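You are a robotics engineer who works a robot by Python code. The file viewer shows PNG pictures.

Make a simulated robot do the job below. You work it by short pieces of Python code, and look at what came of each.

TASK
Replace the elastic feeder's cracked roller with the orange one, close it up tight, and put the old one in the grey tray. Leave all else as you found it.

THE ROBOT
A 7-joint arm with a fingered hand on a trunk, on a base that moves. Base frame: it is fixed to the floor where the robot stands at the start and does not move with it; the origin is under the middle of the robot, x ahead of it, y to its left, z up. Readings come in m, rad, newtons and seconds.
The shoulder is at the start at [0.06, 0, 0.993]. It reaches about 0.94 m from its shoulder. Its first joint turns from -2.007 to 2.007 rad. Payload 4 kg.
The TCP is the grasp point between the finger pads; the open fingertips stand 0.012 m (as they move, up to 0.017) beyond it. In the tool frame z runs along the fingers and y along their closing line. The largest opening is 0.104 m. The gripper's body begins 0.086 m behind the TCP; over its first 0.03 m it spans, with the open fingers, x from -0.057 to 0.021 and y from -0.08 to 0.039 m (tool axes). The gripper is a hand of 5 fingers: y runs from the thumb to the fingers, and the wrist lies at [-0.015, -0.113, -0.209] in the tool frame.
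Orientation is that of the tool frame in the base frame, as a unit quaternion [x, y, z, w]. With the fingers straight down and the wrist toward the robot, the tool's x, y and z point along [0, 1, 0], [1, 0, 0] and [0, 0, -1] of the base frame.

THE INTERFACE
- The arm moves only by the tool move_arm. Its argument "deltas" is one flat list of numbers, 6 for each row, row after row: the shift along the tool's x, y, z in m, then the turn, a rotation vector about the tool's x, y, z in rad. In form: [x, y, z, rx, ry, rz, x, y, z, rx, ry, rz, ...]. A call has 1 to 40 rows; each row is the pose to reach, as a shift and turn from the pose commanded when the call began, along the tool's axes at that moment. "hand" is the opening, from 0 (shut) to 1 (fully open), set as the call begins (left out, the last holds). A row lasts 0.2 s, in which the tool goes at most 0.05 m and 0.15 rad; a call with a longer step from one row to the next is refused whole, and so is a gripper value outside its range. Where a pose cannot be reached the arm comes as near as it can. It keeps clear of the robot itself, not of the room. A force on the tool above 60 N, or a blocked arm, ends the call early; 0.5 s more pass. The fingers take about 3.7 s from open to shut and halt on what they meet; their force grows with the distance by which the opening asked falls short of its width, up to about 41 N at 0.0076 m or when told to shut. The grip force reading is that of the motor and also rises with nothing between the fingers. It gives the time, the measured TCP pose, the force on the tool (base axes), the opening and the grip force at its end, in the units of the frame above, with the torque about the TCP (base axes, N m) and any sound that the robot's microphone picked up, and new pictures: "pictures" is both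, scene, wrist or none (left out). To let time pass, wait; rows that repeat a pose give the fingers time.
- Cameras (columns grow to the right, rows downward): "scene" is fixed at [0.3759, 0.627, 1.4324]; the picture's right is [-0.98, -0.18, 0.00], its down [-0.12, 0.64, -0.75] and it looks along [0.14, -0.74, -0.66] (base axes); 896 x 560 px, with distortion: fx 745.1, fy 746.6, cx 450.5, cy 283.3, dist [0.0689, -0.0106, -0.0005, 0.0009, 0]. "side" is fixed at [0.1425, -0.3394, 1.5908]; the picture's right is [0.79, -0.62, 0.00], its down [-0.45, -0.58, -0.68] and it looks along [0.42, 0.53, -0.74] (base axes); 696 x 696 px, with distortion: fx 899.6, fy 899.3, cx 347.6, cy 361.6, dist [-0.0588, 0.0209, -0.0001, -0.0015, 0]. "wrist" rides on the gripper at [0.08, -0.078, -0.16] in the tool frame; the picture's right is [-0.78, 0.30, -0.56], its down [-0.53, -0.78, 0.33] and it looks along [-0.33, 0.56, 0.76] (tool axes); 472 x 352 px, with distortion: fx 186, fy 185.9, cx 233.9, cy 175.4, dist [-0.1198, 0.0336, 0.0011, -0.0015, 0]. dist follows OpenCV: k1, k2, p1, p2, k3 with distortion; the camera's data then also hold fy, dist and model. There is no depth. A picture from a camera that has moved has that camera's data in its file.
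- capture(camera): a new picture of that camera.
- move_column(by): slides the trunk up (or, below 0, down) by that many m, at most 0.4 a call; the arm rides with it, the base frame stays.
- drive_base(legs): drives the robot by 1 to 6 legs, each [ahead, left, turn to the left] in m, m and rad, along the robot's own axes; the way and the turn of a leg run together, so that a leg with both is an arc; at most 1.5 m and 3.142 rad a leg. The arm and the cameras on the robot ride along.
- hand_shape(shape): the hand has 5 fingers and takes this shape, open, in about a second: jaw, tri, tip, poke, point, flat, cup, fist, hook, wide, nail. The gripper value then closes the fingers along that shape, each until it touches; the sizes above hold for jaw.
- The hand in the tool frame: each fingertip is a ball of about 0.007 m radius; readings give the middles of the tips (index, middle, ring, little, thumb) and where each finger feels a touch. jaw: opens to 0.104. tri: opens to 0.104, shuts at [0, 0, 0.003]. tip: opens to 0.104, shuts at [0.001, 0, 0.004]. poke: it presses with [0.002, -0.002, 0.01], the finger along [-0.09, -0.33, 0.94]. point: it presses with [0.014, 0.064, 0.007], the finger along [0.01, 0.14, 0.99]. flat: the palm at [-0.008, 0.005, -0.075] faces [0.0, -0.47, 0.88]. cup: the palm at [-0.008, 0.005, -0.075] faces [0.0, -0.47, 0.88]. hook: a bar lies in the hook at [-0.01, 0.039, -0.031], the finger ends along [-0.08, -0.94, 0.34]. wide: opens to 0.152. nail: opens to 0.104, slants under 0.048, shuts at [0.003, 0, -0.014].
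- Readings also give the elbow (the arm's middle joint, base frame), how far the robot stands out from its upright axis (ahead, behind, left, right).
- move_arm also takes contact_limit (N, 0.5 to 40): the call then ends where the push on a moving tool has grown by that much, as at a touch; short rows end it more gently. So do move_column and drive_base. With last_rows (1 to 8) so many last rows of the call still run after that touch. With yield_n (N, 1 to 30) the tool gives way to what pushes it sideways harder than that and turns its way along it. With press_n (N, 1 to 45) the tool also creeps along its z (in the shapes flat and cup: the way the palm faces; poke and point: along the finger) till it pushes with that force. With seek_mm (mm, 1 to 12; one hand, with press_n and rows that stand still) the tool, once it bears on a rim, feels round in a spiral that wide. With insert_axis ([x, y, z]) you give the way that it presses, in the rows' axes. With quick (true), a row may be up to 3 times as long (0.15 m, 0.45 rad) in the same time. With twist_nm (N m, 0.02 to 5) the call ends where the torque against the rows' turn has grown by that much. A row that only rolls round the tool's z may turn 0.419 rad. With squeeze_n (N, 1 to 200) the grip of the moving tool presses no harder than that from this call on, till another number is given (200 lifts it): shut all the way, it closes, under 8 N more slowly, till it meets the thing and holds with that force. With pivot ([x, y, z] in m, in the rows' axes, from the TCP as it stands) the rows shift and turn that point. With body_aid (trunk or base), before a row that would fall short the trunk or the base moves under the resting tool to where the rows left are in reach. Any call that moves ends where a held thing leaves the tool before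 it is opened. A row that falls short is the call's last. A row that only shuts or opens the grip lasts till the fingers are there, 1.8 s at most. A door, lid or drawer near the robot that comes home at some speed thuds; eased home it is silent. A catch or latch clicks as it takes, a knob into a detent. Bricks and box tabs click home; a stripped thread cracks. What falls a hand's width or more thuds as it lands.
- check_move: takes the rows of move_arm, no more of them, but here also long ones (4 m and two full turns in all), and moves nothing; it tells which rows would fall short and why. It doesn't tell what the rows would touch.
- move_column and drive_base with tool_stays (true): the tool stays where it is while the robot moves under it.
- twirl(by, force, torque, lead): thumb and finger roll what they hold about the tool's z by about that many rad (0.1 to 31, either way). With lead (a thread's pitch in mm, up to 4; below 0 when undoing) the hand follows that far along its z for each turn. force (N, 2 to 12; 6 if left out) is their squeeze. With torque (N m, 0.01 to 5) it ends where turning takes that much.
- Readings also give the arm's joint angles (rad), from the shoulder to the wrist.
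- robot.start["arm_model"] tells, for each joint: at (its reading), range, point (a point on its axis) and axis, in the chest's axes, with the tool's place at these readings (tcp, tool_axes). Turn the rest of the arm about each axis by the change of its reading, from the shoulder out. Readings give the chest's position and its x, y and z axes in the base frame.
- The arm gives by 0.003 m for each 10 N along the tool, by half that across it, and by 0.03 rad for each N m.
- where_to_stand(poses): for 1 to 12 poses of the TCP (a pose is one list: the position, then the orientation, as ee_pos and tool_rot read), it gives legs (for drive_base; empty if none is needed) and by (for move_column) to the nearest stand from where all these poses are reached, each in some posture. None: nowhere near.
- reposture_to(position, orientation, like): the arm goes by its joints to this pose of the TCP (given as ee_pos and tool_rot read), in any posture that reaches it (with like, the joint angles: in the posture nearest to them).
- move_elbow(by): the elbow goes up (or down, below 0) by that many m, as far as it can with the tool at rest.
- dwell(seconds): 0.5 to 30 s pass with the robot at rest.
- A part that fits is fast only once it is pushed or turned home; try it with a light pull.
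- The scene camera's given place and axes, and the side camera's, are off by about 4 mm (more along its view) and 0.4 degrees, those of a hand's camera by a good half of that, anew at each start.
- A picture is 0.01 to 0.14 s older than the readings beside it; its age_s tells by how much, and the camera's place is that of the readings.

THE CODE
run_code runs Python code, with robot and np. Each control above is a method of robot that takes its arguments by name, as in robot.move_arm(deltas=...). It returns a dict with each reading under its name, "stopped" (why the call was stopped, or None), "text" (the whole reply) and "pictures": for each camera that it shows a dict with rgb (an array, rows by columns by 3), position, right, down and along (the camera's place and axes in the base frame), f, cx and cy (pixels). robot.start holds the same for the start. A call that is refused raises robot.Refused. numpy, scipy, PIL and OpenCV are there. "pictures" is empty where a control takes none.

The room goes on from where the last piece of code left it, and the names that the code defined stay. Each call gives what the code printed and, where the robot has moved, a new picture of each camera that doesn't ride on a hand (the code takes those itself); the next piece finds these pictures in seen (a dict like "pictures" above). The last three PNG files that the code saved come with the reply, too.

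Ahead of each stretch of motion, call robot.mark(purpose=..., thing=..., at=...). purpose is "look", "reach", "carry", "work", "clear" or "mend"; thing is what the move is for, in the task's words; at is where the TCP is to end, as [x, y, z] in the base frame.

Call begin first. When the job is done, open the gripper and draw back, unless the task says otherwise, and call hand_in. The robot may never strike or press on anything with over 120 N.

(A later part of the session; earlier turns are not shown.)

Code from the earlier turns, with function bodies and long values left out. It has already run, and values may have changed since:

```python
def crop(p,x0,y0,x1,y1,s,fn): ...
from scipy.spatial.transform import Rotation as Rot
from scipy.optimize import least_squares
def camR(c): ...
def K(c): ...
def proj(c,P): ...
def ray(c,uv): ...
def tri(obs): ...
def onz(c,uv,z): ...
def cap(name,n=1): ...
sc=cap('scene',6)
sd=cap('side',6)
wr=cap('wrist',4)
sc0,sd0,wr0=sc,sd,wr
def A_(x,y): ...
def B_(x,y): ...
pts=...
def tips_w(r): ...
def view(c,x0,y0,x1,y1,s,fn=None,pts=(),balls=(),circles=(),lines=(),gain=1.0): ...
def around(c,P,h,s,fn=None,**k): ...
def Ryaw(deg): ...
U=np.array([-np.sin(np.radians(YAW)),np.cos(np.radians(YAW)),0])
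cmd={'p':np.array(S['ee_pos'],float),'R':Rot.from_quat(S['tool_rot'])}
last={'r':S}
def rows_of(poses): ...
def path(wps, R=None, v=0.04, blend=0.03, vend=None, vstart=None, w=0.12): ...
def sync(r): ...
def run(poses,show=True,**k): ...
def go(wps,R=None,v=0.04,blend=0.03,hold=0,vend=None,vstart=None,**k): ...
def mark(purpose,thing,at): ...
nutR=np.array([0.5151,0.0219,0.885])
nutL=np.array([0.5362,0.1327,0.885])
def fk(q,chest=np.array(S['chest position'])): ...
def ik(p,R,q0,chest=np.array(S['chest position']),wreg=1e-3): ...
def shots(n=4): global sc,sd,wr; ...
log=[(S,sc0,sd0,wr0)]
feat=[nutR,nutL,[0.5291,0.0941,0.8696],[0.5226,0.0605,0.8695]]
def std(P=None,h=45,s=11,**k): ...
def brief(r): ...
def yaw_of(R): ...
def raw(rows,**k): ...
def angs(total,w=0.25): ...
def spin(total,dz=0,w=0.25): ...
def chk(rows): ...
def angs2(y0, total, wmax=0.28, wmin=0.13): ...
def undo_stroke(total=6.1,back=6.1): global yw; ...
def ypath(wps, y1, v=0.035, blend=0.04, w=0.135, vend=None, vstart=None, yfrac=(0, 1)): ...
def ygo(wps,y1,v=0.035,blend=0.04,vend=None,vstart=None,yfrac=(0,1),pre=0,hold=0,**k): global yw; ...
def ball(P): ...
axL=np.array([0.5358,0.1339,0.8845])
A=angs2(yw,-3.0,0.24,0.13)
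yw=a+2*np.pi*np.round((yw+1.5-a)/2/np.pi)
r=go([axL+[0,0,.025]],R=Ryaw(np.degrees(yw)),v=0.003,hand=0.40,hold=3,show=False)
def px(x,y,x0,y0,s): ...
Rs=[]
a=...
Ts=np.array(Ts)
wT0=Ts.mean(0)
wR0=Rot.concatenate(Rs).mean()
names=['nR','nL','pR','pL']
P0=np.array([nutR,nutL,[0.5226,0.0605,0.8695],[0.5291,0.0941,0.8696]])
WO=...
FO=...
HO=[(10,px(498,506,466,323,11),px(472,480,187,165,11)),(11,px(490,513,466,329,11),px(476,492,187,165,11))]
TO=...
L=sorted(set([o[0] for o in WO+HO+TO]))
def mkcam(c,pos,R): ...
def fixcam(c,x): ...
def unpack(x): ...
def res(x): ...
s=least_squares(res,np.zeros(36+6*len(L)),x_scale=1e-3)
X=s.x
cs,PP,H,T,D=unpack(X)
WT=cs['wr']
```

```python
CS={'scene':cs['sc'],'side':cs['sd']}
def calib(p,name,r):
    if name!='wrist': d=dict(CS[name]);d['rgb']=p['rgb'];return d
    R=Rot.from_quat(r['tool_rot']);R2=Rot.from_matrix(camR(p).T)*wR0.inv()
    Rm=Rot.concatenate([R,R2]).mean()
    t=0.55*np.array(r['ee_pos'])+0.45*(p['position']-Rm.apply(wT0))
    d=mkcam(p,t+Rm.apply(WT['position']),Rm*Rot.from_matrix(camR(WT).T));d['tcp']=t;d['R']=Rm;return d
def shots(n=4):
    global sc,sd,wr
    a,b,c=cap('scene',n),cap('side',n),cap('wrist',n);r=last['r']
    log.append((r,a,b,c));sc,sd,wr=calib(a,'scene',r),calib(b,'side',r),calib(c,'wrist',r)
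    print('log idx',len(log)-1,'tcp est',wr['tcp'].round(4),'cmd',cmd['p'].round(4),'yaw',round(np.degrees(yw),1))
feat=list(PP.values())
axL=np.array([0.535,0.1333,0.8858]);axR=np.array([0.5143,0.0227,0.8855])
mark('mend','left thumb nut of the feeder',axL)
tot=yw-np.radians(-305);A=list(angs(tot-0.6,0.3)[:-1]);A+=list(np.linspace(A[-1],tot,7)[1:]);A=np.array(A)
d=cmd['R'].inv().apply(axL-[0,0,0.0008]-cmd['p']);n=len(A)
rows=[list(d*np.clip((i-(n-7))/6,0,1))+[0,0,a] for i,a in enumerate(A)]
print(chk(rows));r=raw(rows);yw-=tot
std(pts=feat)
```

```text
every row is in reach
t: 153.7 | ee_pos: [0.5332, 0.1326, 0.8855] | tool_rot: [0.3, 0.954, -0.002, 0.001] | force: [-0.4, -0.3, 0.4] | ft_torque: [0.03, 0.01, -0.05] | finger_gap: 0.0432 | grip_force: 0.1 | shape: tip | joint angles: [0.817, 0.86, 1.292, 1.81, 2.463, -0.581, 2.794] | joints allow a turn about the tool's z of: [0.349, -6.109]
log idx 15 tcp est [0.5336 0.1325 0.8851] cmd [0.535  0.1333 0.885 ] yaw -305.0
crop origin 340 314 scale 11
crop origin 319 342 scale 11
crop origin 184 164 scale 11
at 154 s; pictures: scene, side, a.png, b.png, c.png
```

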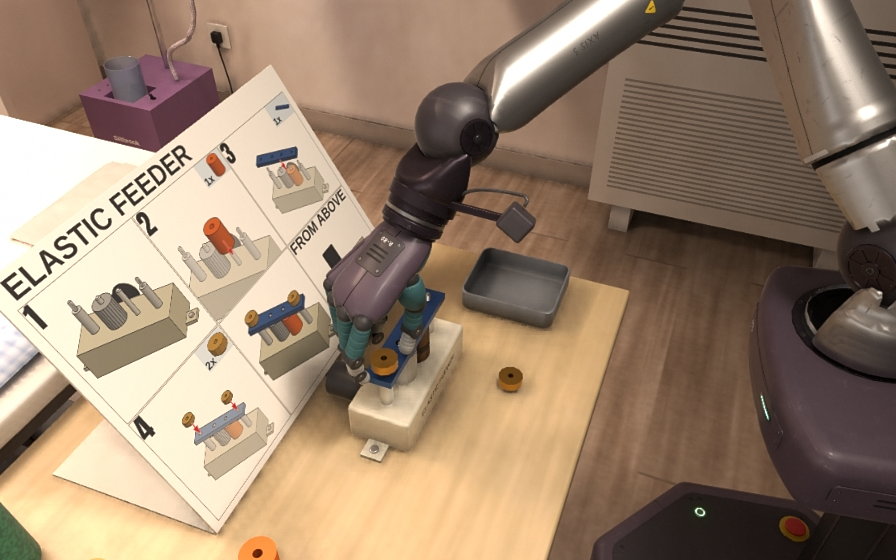

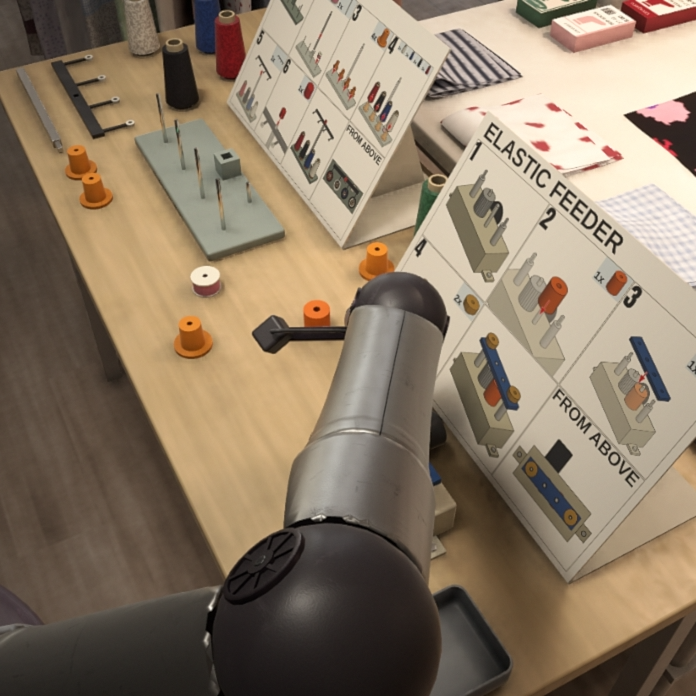

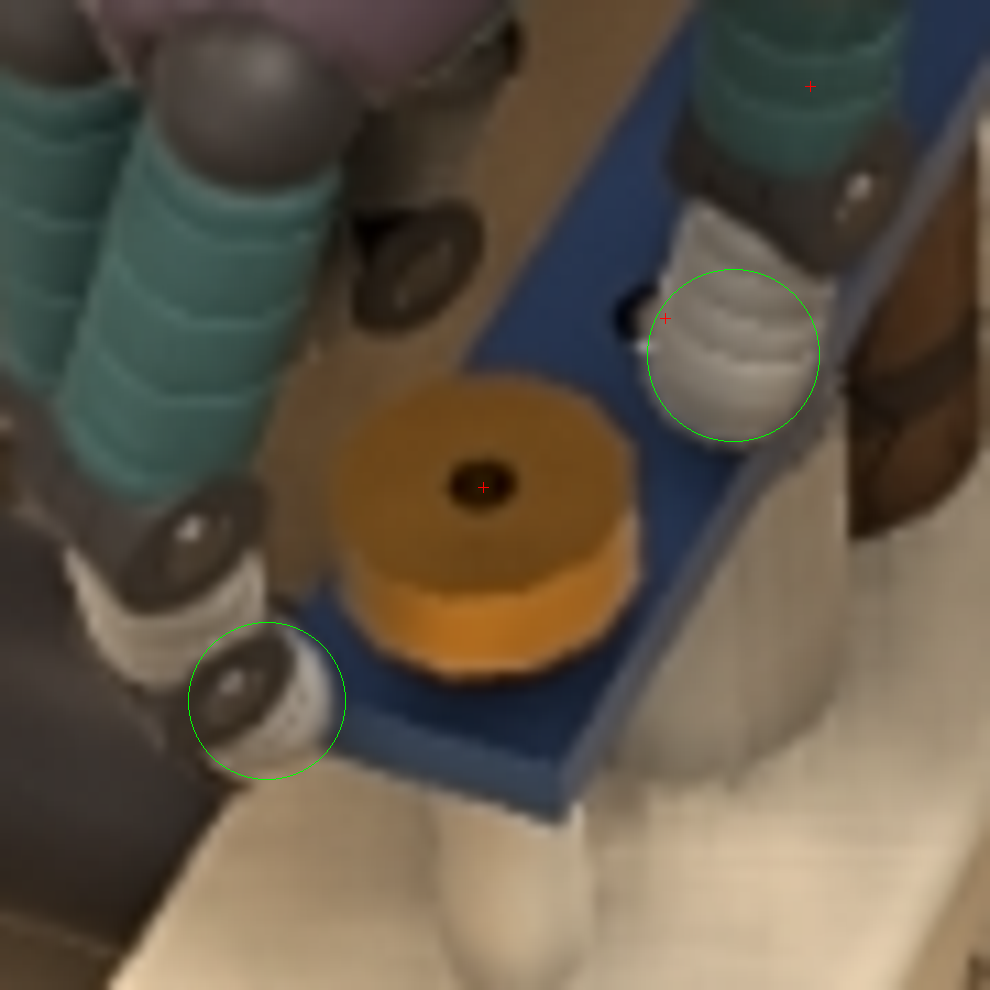

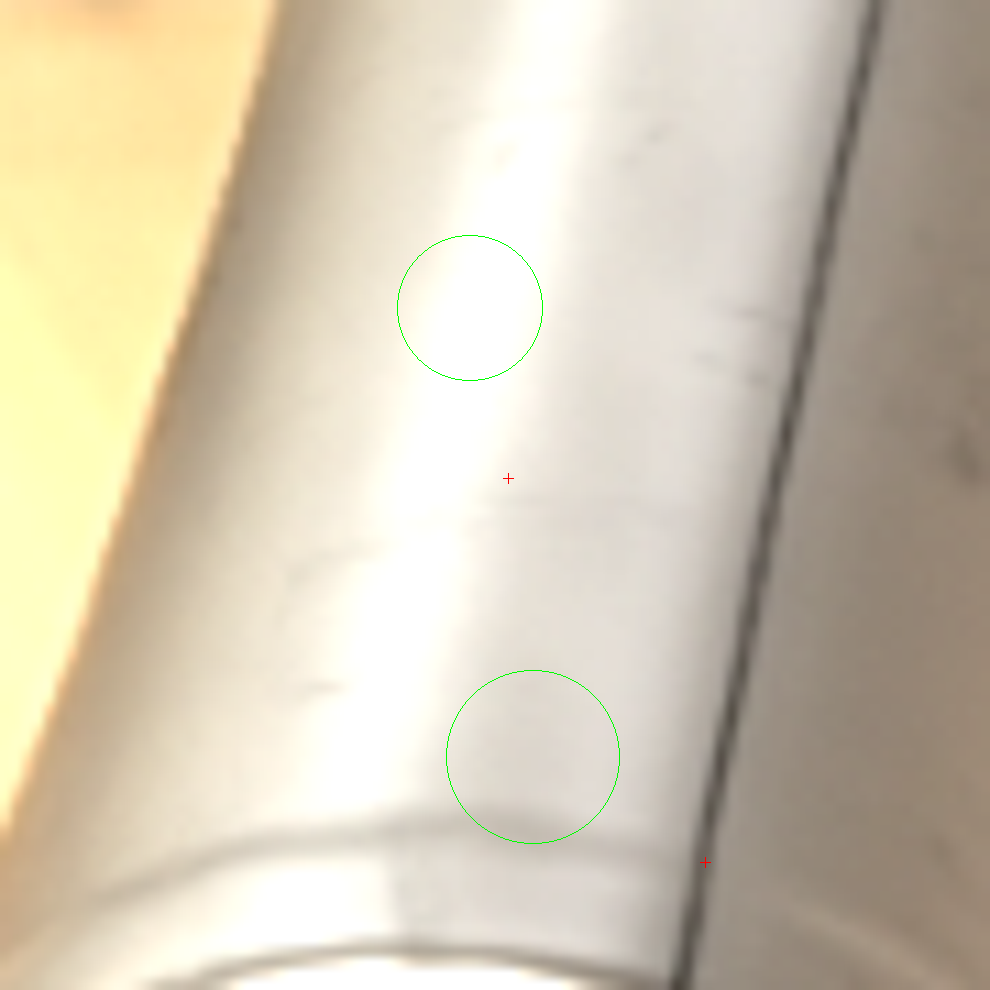

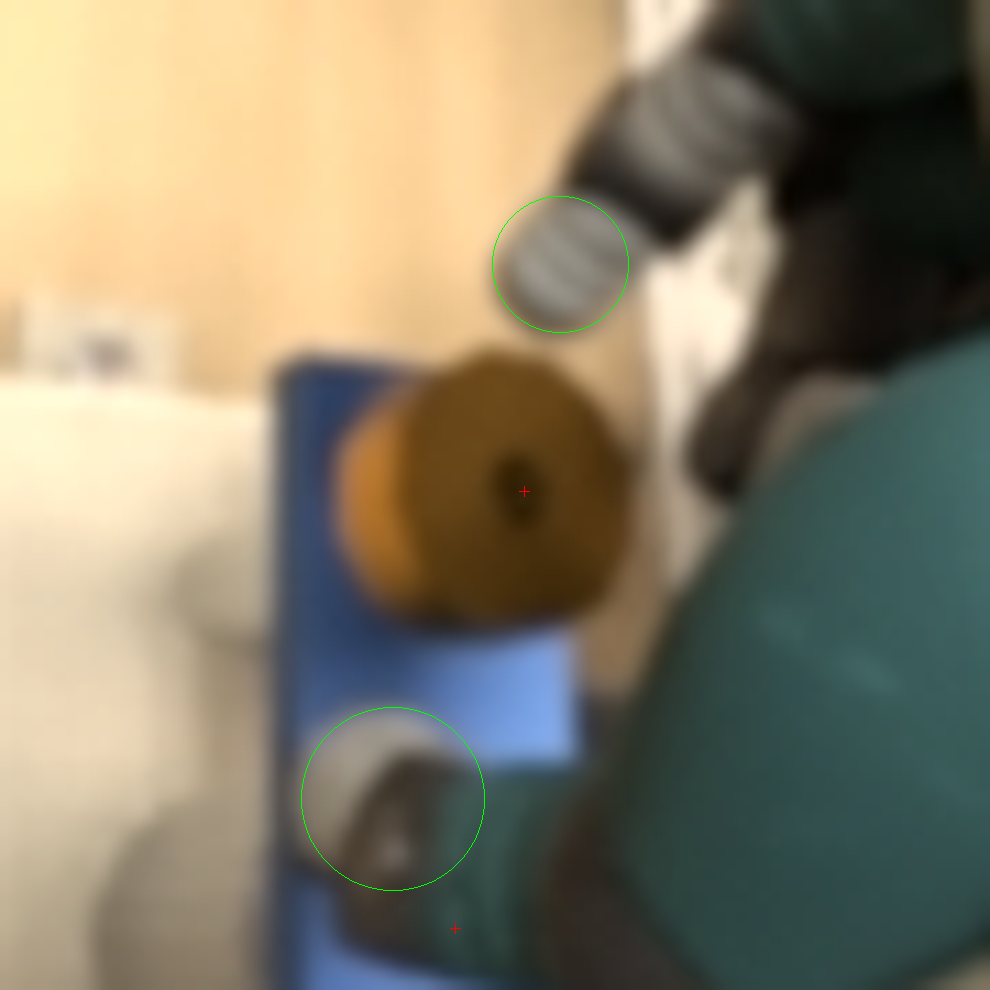

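```python
def rel(dw): return list(cmd['R'].inv().apply(dw))+[0,0,0]
def angsL(total,wmax=0.27,wend=0.14):
    g=np.linspace(0,abs(total),600);e=np.minimum(g,g[-1]-g)
    v=np.minimum(wend+(wmax-wend)*np.clip((e-0.3)/0.7,0,1),np.sqrt(.06**2+.2*e))
    T=np.r_[0,np.cumsum(np.diff(g)/v[1:])];n=int(np.ceil(T[-1]))
    return np.sign(total)*np.interp(np.arange(1,n+1)/n*T[-1],T,g)
mark('work','left thumb nut of the feeder',axL+[0,0,.003])
raw([rel([0.0007,0.0003,0.0005])],hand=0.33,squeeze_n=7)
r=raw([[0]*6],hand=0.0,squeeze_n=7)
assert 0.019<r['finger_gap']<0.028 and np.linalg.norm(r['force'])<4
A=angsL(-5.7)
rows=[[0,0,0.001*a/6.28,0,0,a] for a in A];print(chk(rows))
r=raw(rows,twist_nm=0.12)
if not r['stopped']: yw+=5.7
std(pts=feat)
```

```text
t: 154.6 | ee_pos: [0.5337, 0.1333, 0.8856] | tool_rot: [0.3, 0.954, -0.002, 0.001] | force: [-0.1, 0.6, 0.5] | ft_torque: [-0.02, 0.04, -0.03] | finger_gap: 0.0345 | grip_force: 0.2 | shape: tip | joint angles: [0.815, 0.86, 1.292, 1.81, 2.464, -0.581, 2.796] | joints allow a turn about the tool's z of: [0.349, -6.109]
t: 156.3 | ee_pos: [0.5336, 0.1333, 0.8856] | tool_rot: [0.3, 0.954, -0.002, 0.001] | force: [-0.5, 0.9, 0.1] | mean force: [0.22, 0.32, 0.29] | ft_torque: [0.0, -0.01, 0.03] | finger_gap: 0.0236 | grip_force: 6.7 | shape: tip | touch: [[-0.0008, 0.0141, 0.0038], -, -, -, [0.0012, -0.0141, 0.0033]] | joint angles: [0.815, 0.86, 1.292, 1.81, 2.464, -0.583, 2.796] | joints allow a turn about the tool's z of: [0.349, -6.109]
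every row is in reach
t: 162.1 | ee_pos: [0.5342, 0.1331, 0.8872] | tool_rot: [0.563, 0.827, 0.0, 0.0] | force: [1.1, -2.6, -0.3] | ft_torque: [-0.02, 0.02, -0.03] | finger_gap: 0.0231 | grip_force: 7.1 | shape: tip | touch: [[-0.0002, 0.013, 0.0046], -, -, -, [-0.0002, -0.0133, 0.003]] | joint angles: [0.787, 0.81, 1.356, 1.946, 1.728, -0.661, -2.251] | joints allow a turn about the tool's z of: [6.109, -0.349]
log idx 16 tcp est [0.5347 0.1324 0.8871] cmd [0.5357 0.1336 0.8864] yaw 21.6
crop origin 339 313 scale 11
crop origin 319 341 scale 11
crop origin 183 164 scale 11
at 162 s; pictures: scene, side, a.png, b.png, c.png
```

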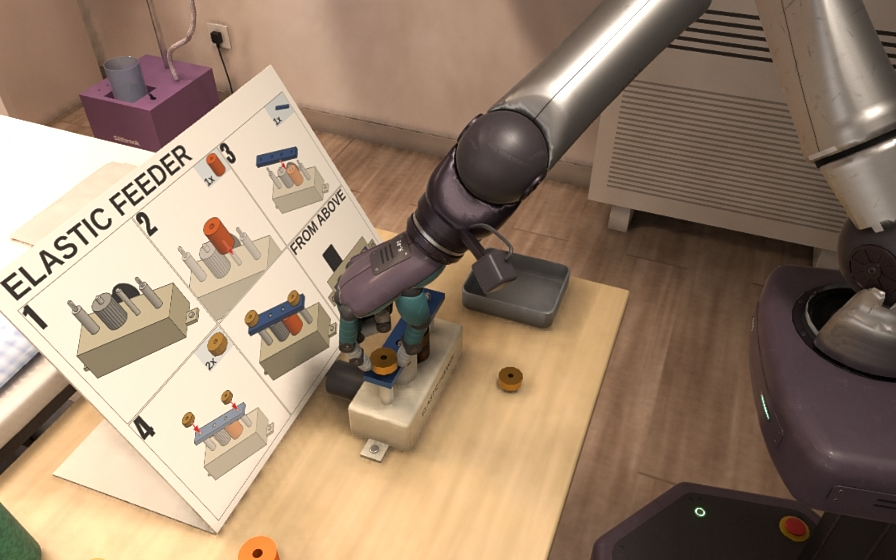

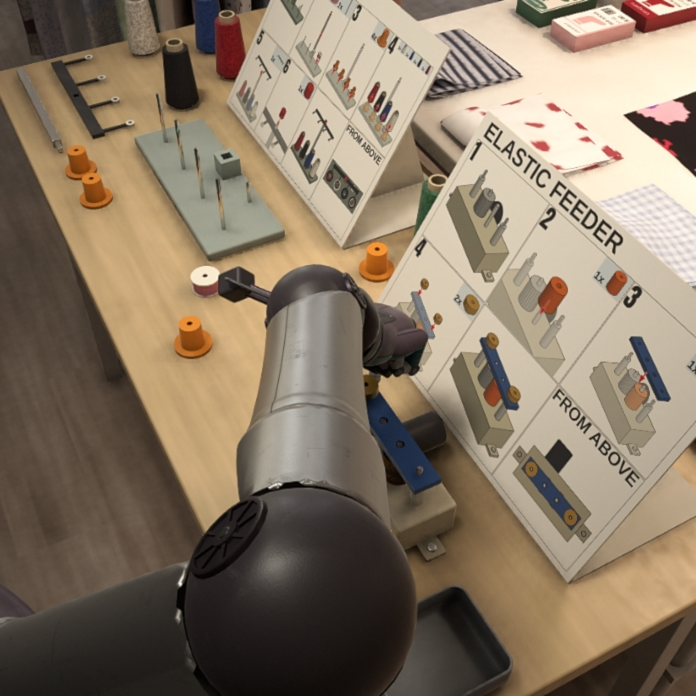

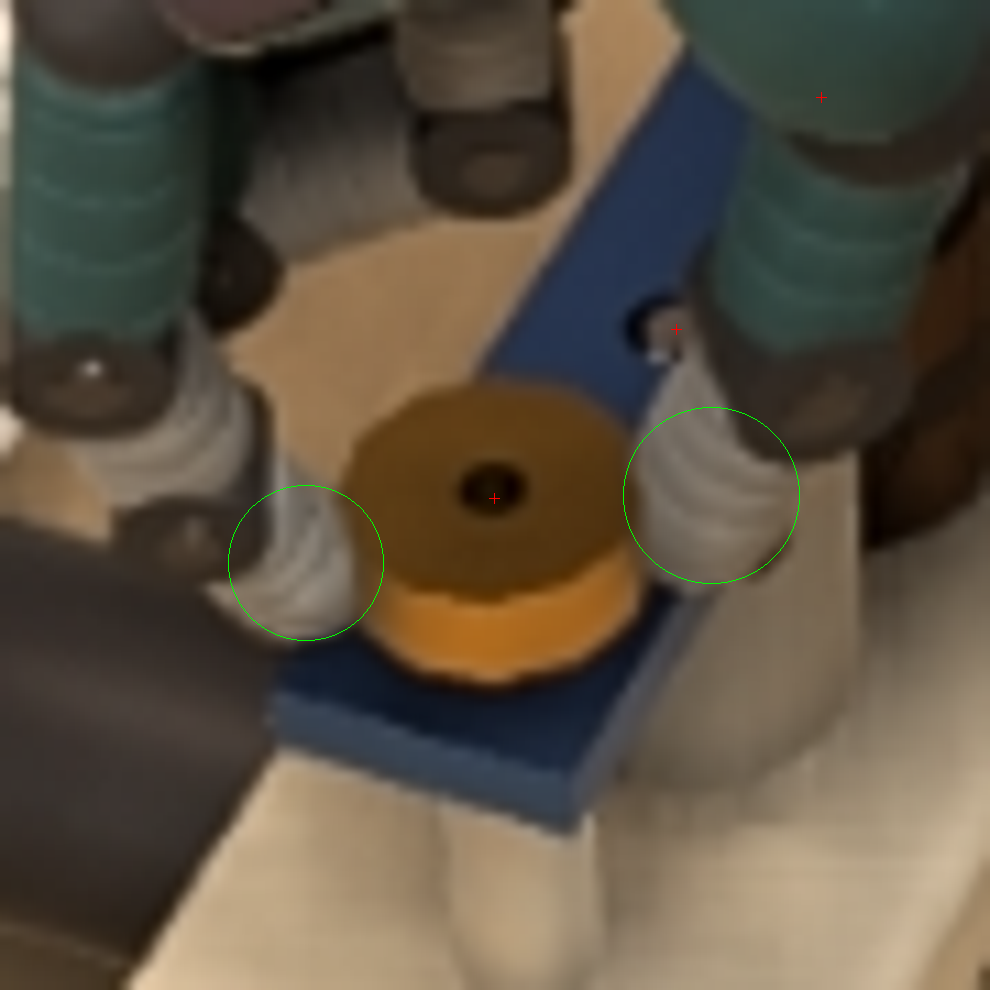

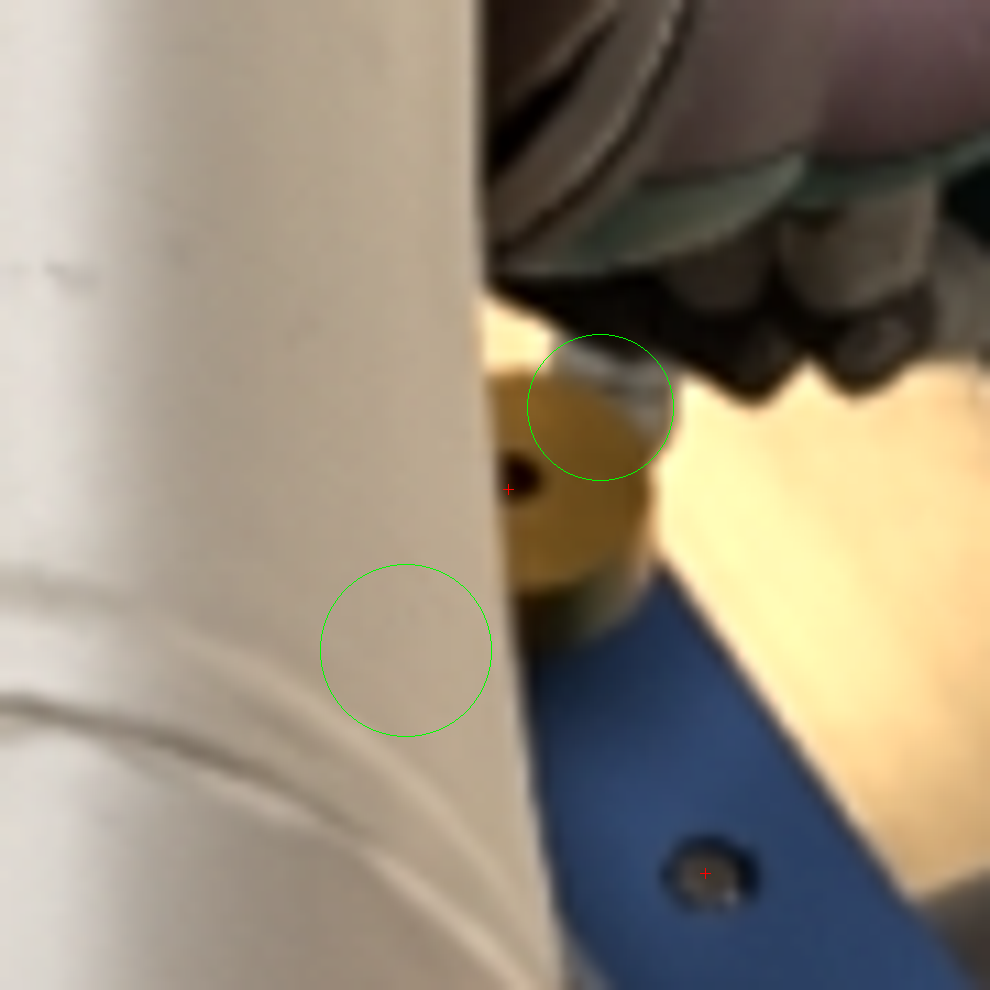

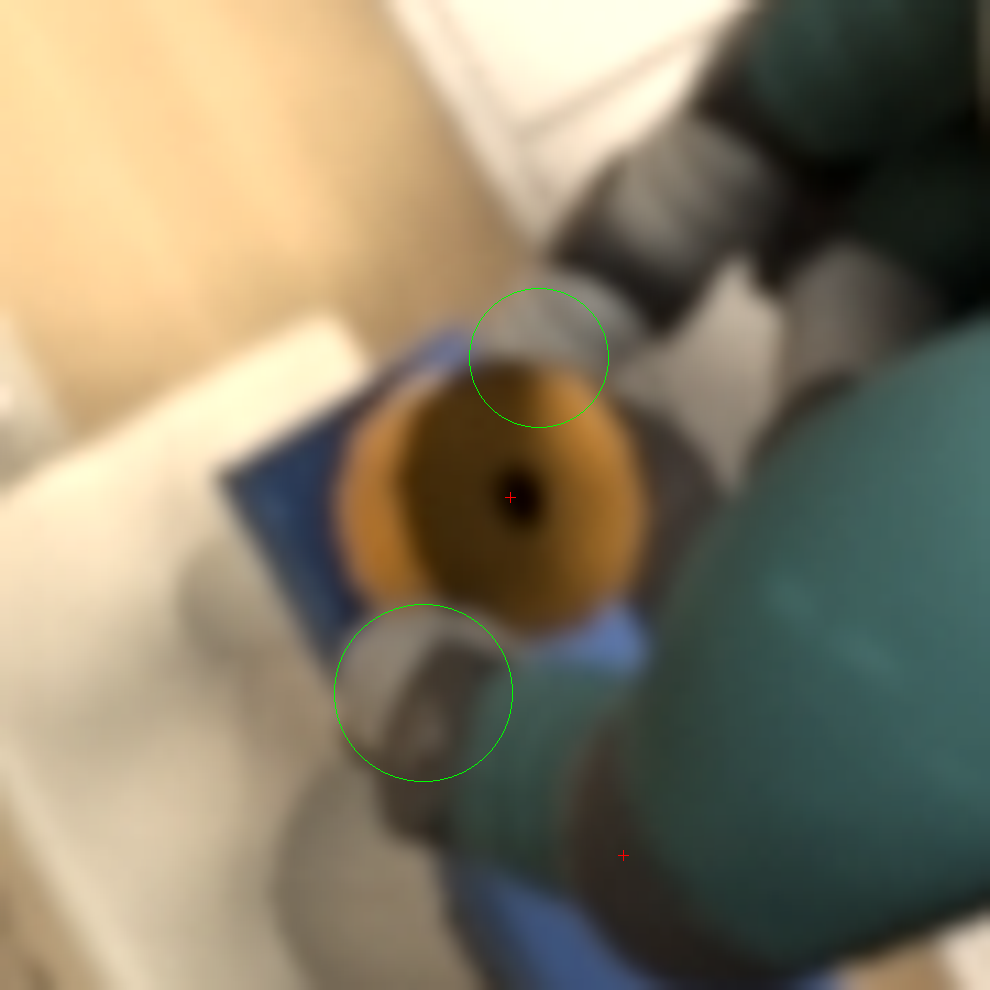

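```python
def undoL(pulled,pull,total=5.7,shift=(0,0,0)):
    global yw
    b=np.array(rel(np.array(shift)+[0,0,-0.002 if pulled else 0]))
    rows=[b,b]+[b+[0,0,0,0,0,a] for a in angsL(total,0.33,0.17)];t=chk(rows);assert t.startswith('every'),t
    r=raw(rows,hand=0.37);yw-=total;assert not r['stopped']
    r=raw([[0]*6],hand=0.0,squeeze_n=7)
    assert 0.019<r['finger_gap']<0.028 and np.linalg.norm(r['force'])<5
    A=angsL(-total);rows=[[0,0,0.001*a/6.28,0,0,a] for a in A]
    if pull: rows+=[[0,0,-0.002-0.001*total/6.28,0,0,A[-1]]]*4
    t=chk(rows);assert t.startswith('every'),t
    r=raw(rows);yw+=total;assert not r['stopped']
    return r
mark('work','left thumb nut of the feeder',axL+[0,0,.006])
undoL(False,False,shift=(0,-0.0004,-0.0003))
r=undoL(False,True)
if r['mean force'][2]<-1.3: r=undoL(True,True)
std(pts=feat)
```

```text
t: 168.2 | ee_pos: [0.5339, 0.1335, 0.887] | tool_rot: [0.301, 0.954, 0.0, 0.001] | force: [0.0, -0.1, -0.1] | ft_torque: [-0.01, -0.02, -0.02] | finger_gap: 0.0393 | grip_force: 0.0 | shape: tip | joint angles: [0.819, 0.862, 1.295, 1.812, 2.459, -0.578, 2.798] | joints allow a turn about the tool's z of: [0.349, -6.109]
t: 169.8 | ee_pos: [0.5344, 0.1326, 0.8861] | tool_rot: [0.3, 0.954, 0.0, 0.002] | force: [1.7, 1.5, 0.6] | mean force: [0.55, 0.31, -0.09] | ft_torque: [-0.03, 0.0, -0.02] | finger_gap: 0.0234 | grip_force: 6.8 | shape: tip | touch: [[-0.0004, 0.0128, 0.0038], -, -, -, [0.0005, -0.0144, 0.003]] | joint angles: [0.819, 0.862, 1.297, 1.812, 2.459, -0.579, 2.796] | joints allow a turn about the tool's z of: [0.349, -6.109]
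t: 175.6 | ee_pos: [0.5353, 0.1319, 0.8887] | tool_rot: [0.561, 0.828, 0.0, 0.0] | force: [1.2, -2.0, 0.2] | ft_torque: [-0.01, 0.01, 0.0] | finger_gap: 0.0231 | grip_force: 7.0 | shape: tip | touch: [[0.0003, 0.0117, 0.0037], -, -, -, [-0.0004, -0.0128, 0.0024]] | joint angles: [0.796, 0.819, 1.372, 1.946, 1.724, -0.672, -2.26] | joints allow a turn about the tool's z of: [6.109, -0.349]
t: 181.8 | ee_pos: [0.5348, 0.132, 0.8885] | tool_rot: [0.3, 0.954, -0.001, 0.0] | force: [0.0, -0.6, 0.3] | ft_torque: [-0.04, 0.01, 0.01] | finger_gap: 0.0379 | grip_force: 0.0 | shape: tip | joint angles: [0.817, 0.862, 1.295, 1.806, 2.461, -0.586, 2.798] | joints allow a turn about the tool's z of: [0.349, -6.109]
t: 183.2 | ee_pos: [0.5351, 0.1324, 0.8886] | tool_rot: [0.3, 0.954, -0.001, 0.002] | force: [0.7, 1.3, 0.5] | mean force: [0.33, 0.58, -0.04] | ft_torque: [0.04, -0.05, 0.03] | finger_gap: 0.0217 | grip_force: 7.5 | shape: tip | touch: [[-0.0012, 0.013, 0.0042], -, -, -, [0.0014, -0.0146, 0.0031]] | joint angles: [0.817, 0.862, 1.297, 1.805, 2.461, -0.586, 2.796] | joints allow a turn about the tool's z of: [0.349, -6.109]
t: 189.4 | ee_pos: [0.5343, 0.1326, 0.8904] | tool_rot: [0.562, 0.827, -0.001, 0.001] | force: [2.7, 0.5, -3.0] | mean force: [1.86, 1.07, -2.46] | ft_torque: [0.02, -0.02, -0.05] | finger_gap: 0.023 | grip_force: 7.4 | shape: tip | touch: [[-0.0003, 0.0135, 0.0042], -, -, -, [0.001, -0.0132, 0.0029]] | joint angles: [0.792, 0.808, 1.368, 1.946, 1.733, -0.672, -2.26] | joints allow a turn about the tool's z of: [6.109, -0.349]
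t: 194.8 | ee_pos: [0.5347, 0.1339, 0.8886] | tool_rot: [0.301, 0.954, 0.0, 0.0] | force: [-0.3, 0.4, -0.8] | ft_torque: [0.0, 0.01, 0.0] | finger_gap: 0.0402 | grip_force: 0.0 | shape: tip | joint angles: [0.817, 0.853, 1.293, 1.808, 2.475, -0.581, 2.791] | joints allow a turn about the tool's z of: [0.349, -6.109]
t: 196.4 | ee_pos: [0.5347, 0.1338, 0.8886] | tool_rot: [0.299, 0.954, -0.001, 0.001] | force: [0.0, -0.6, 1.0] | mean force: [-0.32, 0.09, 0.19] | ft_torque: [0.02, 0.02, 0.06] | finger_gap: 0.0239 | grip_force: 6.6 | shape: tip | touch: [[-0.0012, 0.0126, 0.0039], -, -, -, [0.0008, -0.0143, 0.0033]] | joint angles: [0.817, 0.855, 1.295, 1.806, 2.477, -0.585, 2.787] | joints allow a turn about the tool's z of: [0.349, -6.109]
t: 202.6 | ee_pos: [0.5349, 0.1335, 0.8908] | tool_rot: [0.563, 0.827, -0.003, 0.002] | force: [0.8, -0.7, -1.1] | mean force: [0.71, -0.35, -0.63] | ft_torque: [0.0, -0.02, 0.02] | finger_gap: 0.0241 | grip_force: 7.5 | shape: tip | touch: [[-0.0001, 0.0137, 0.0035], -, -, -, [0.0007, -0.0133, 0.003]] | joint angles: [0.792, 0.798, 1.37, 1.944, 1.747, -0.672, -2.265] | joints allow a turn about the tool's z of: [6.109, -0.349]
log idx 17 tcp est [0.5348 0.1338 0.8914] cmd [0.5357 0.1332 0.8908] yaw 21.6
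crop origin 338 311 scale 11
crop origin 320 338 scale 11
crop origin 184 165 scale 11
at 203 s; pictures: scene, side, a.png, b.png, c.png
```

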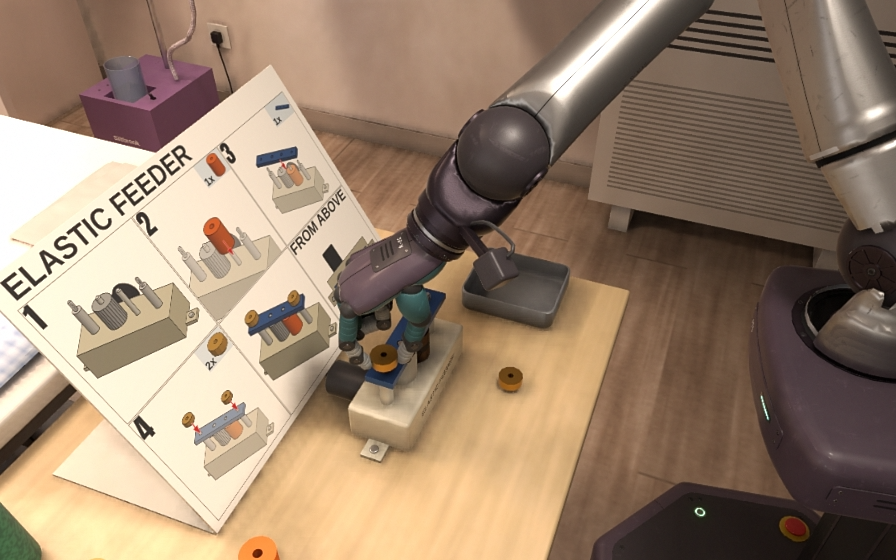

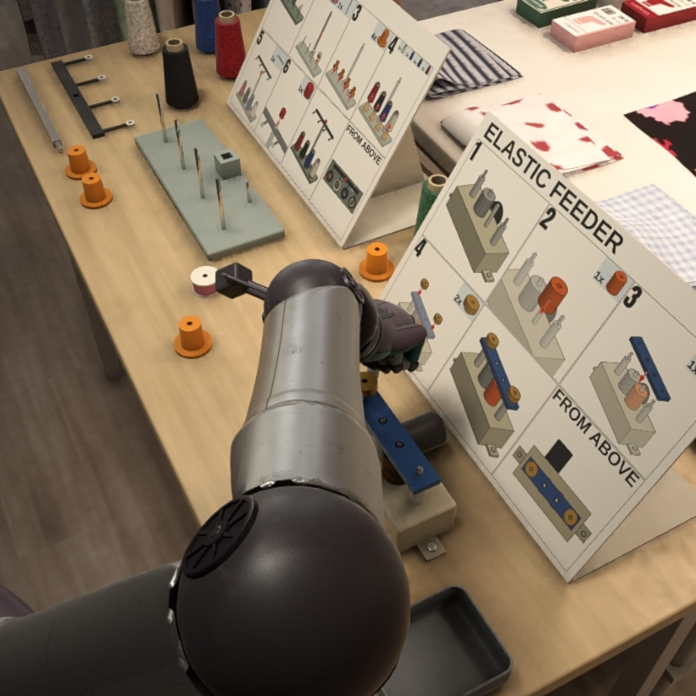

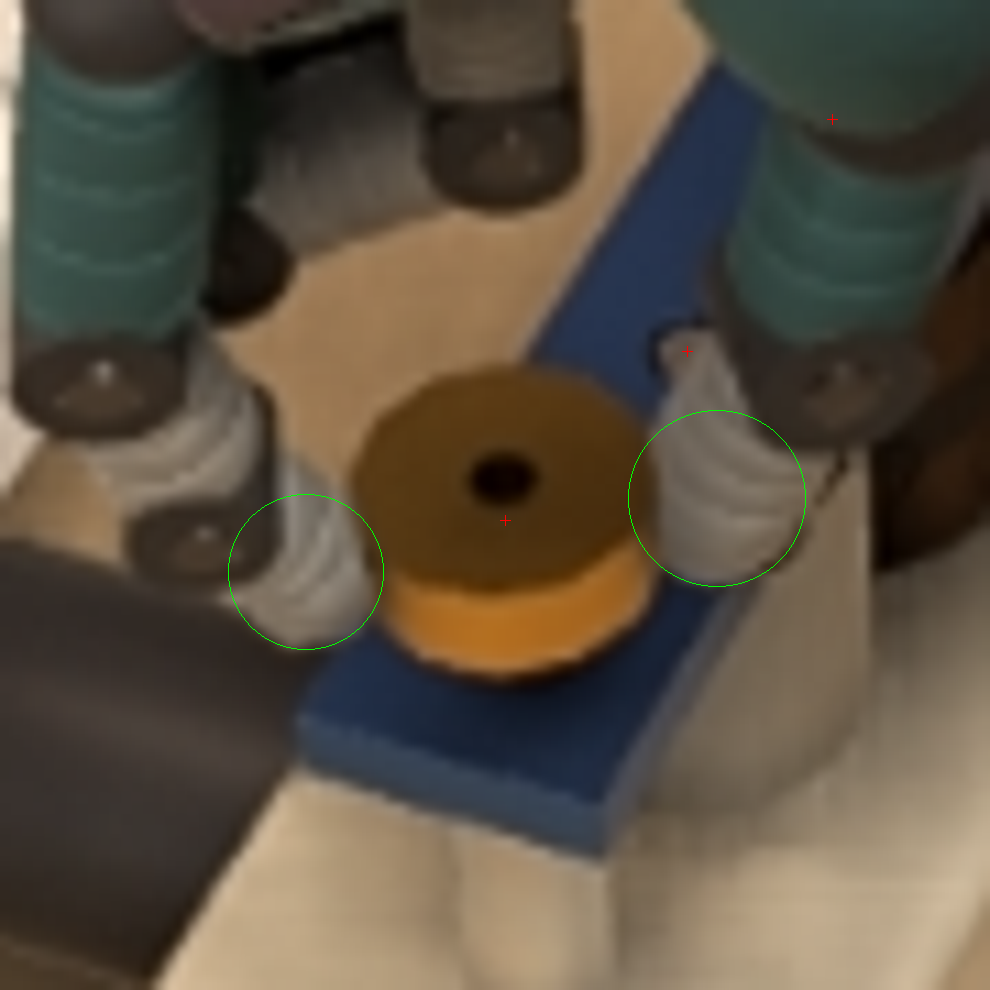

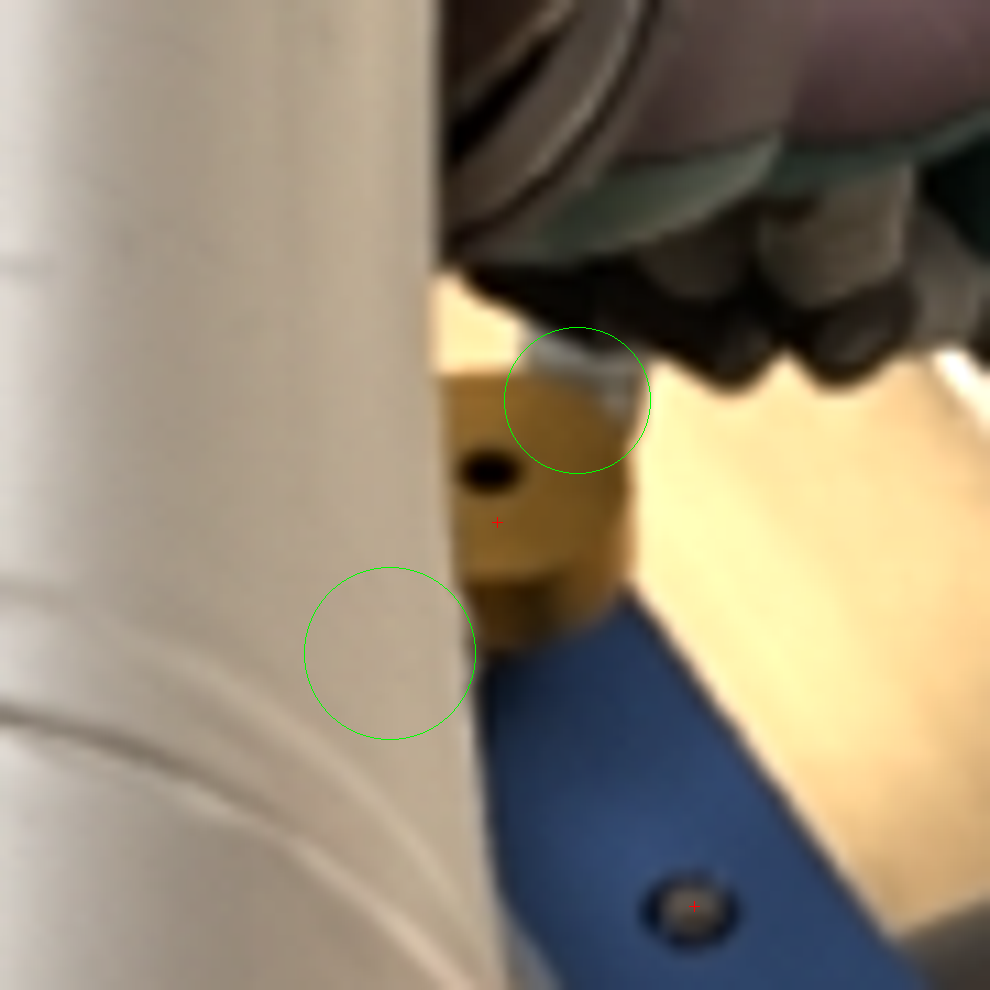

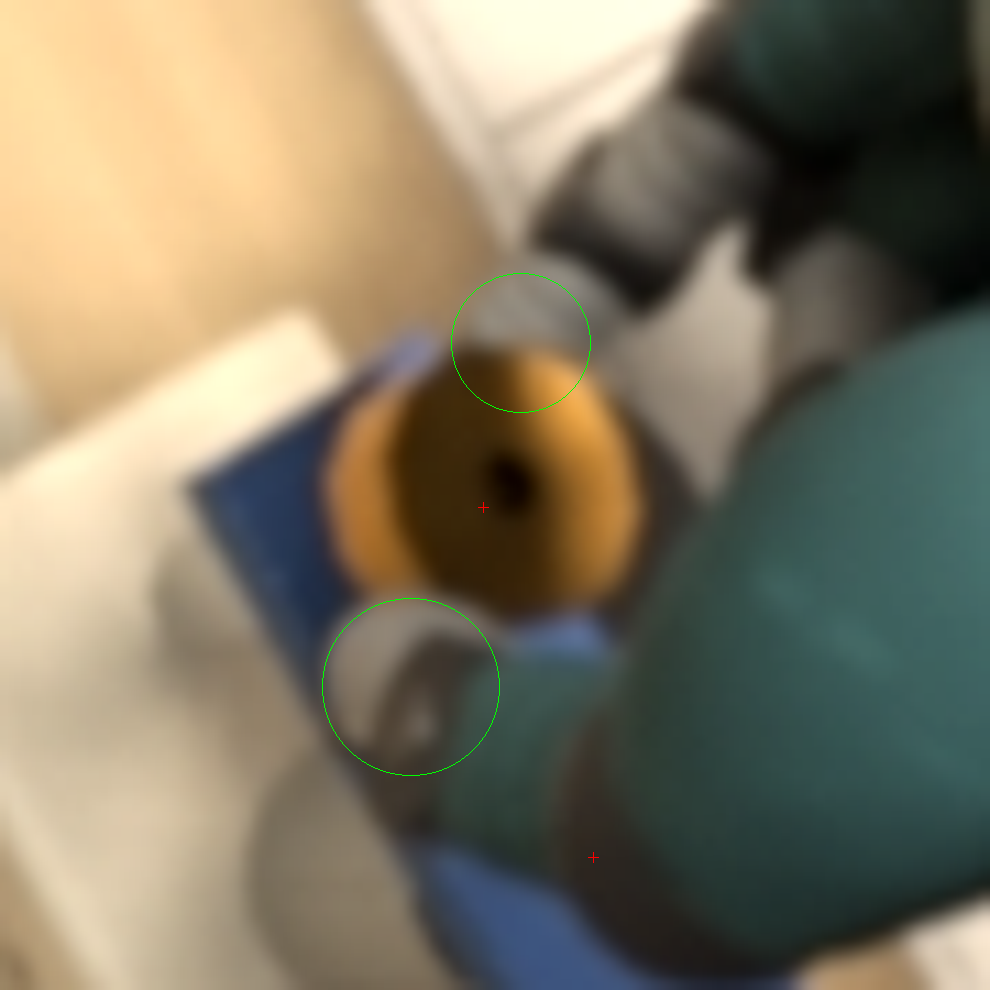

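```python
pR_tab,e=tri([(sc,px(402,387,482,348,14)),(sd,(322.8,551.6))]);print(pR_tab,e)
spotL=pR_tab+0.1*U;spotL[2]=0.7936
mark('carry','left thumb nut of the feeder',spotL)
r=go([cmd['p']+[0,0,0.012]],v=0.004,vstart=0.002,vend=0.004,contact_limit=3.5,show=False);brief(r)
assert not r['stopped'] and r['finger_gap']>0.019
r=ygo([cmd['p']+[0,0,0.02],[*spotL[:2],0.915],spotL+[0,0,0.008]],np.radians(0),blend=0.05)
assert not r['stopped']
r=go([cmd['p']+[0,0,-0.012]],v=0.0015,vstart=0.0015,vend=0.001,contact_limit=1.8,show=False);brief(r)
std()
```

```text
[0.41370468 0.04752626 0.79437879] [array([0.22, 0.11]), array([ 0.24, -0.14])]
t: 203.9 | ee_pos: [0.5343, 0.1328, 0.9026] | tool_rot: [0.563, 0.827, -0.003, 0.002] | force: [-1.0, -1.3, -0.9] | ft_torque: [0.02, -0.02, 0.0] | finger_gap: 0.0241 | grip_force: 7.2 | shape: tip | touch: [[-0.0008, 0.0126, 0.0054], -, -, -, [0.0007, -0.0128, 0.002]] | joint angles: [0.81, 0.791, 1.401, 1.932, 1.785, -0.695, -2.299] | joints allow a turn about the tool's z of: [6.109, -0.349]
9 rows; every row is in reach
t: 206.3 | ee_pos: [0.4287, 0.1441, 0.8012] | tool_rot: [0.705, 0.709, 0.0, 0.002] | force: [-0.4, -0.4, -0.2] | ft_torque: [0.0, 0.02, -0.01] | finger_gap: 0.0227 | grip_force: 7.2 | shape: tip | touch: [[-0.0013, 0.014, 0.0039], -, -, -, [0.0024, -0.0129, 0.0032]] | joint angles: [0.499, 0.695, 1.124, 2.306, 1.244, -0.834, -1.15] | joints allow a turn about the tool's z of: [5.585, -4.363]
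t: 208.8 | ee_pos: [0.4314, 0.1449, 0.7922] | tool_rot: [0.706, 0.709, -0.001, 0.002] | force: [0.6, -0.1, 0.2] | ft_torque: [-0.02, 0.01, 0.01] | finger_gap: 0.0239 | grip_force: 6.7 | shape: tip | touch: [[0.0003, 0.0117, 0.0029], -, -, -, [0.0003, -0.0141, 0.0031]] | joint angles: [0.473, 0.723, 1.096, 2.3, 1.211, -0.85, -1.127] | joints allow a turn about the tool's z of: [5.585, -4.363] | stopped in row 9: the force on the tool changed by as much as was asked; the commanded pose now lies on the row's line, as far along as the tool got
log idx 18 tcp est [0.4313 0.1453 0.7919] cmd [0.4314 0.1449 0.7922] yaw 0.0
crop origin 437 398 scale 11
crop origin 237 436 scale 11
crop origin 185 164 scale 11
at 209 s; pictures: scene, side, a.png, b.png, c.png
```

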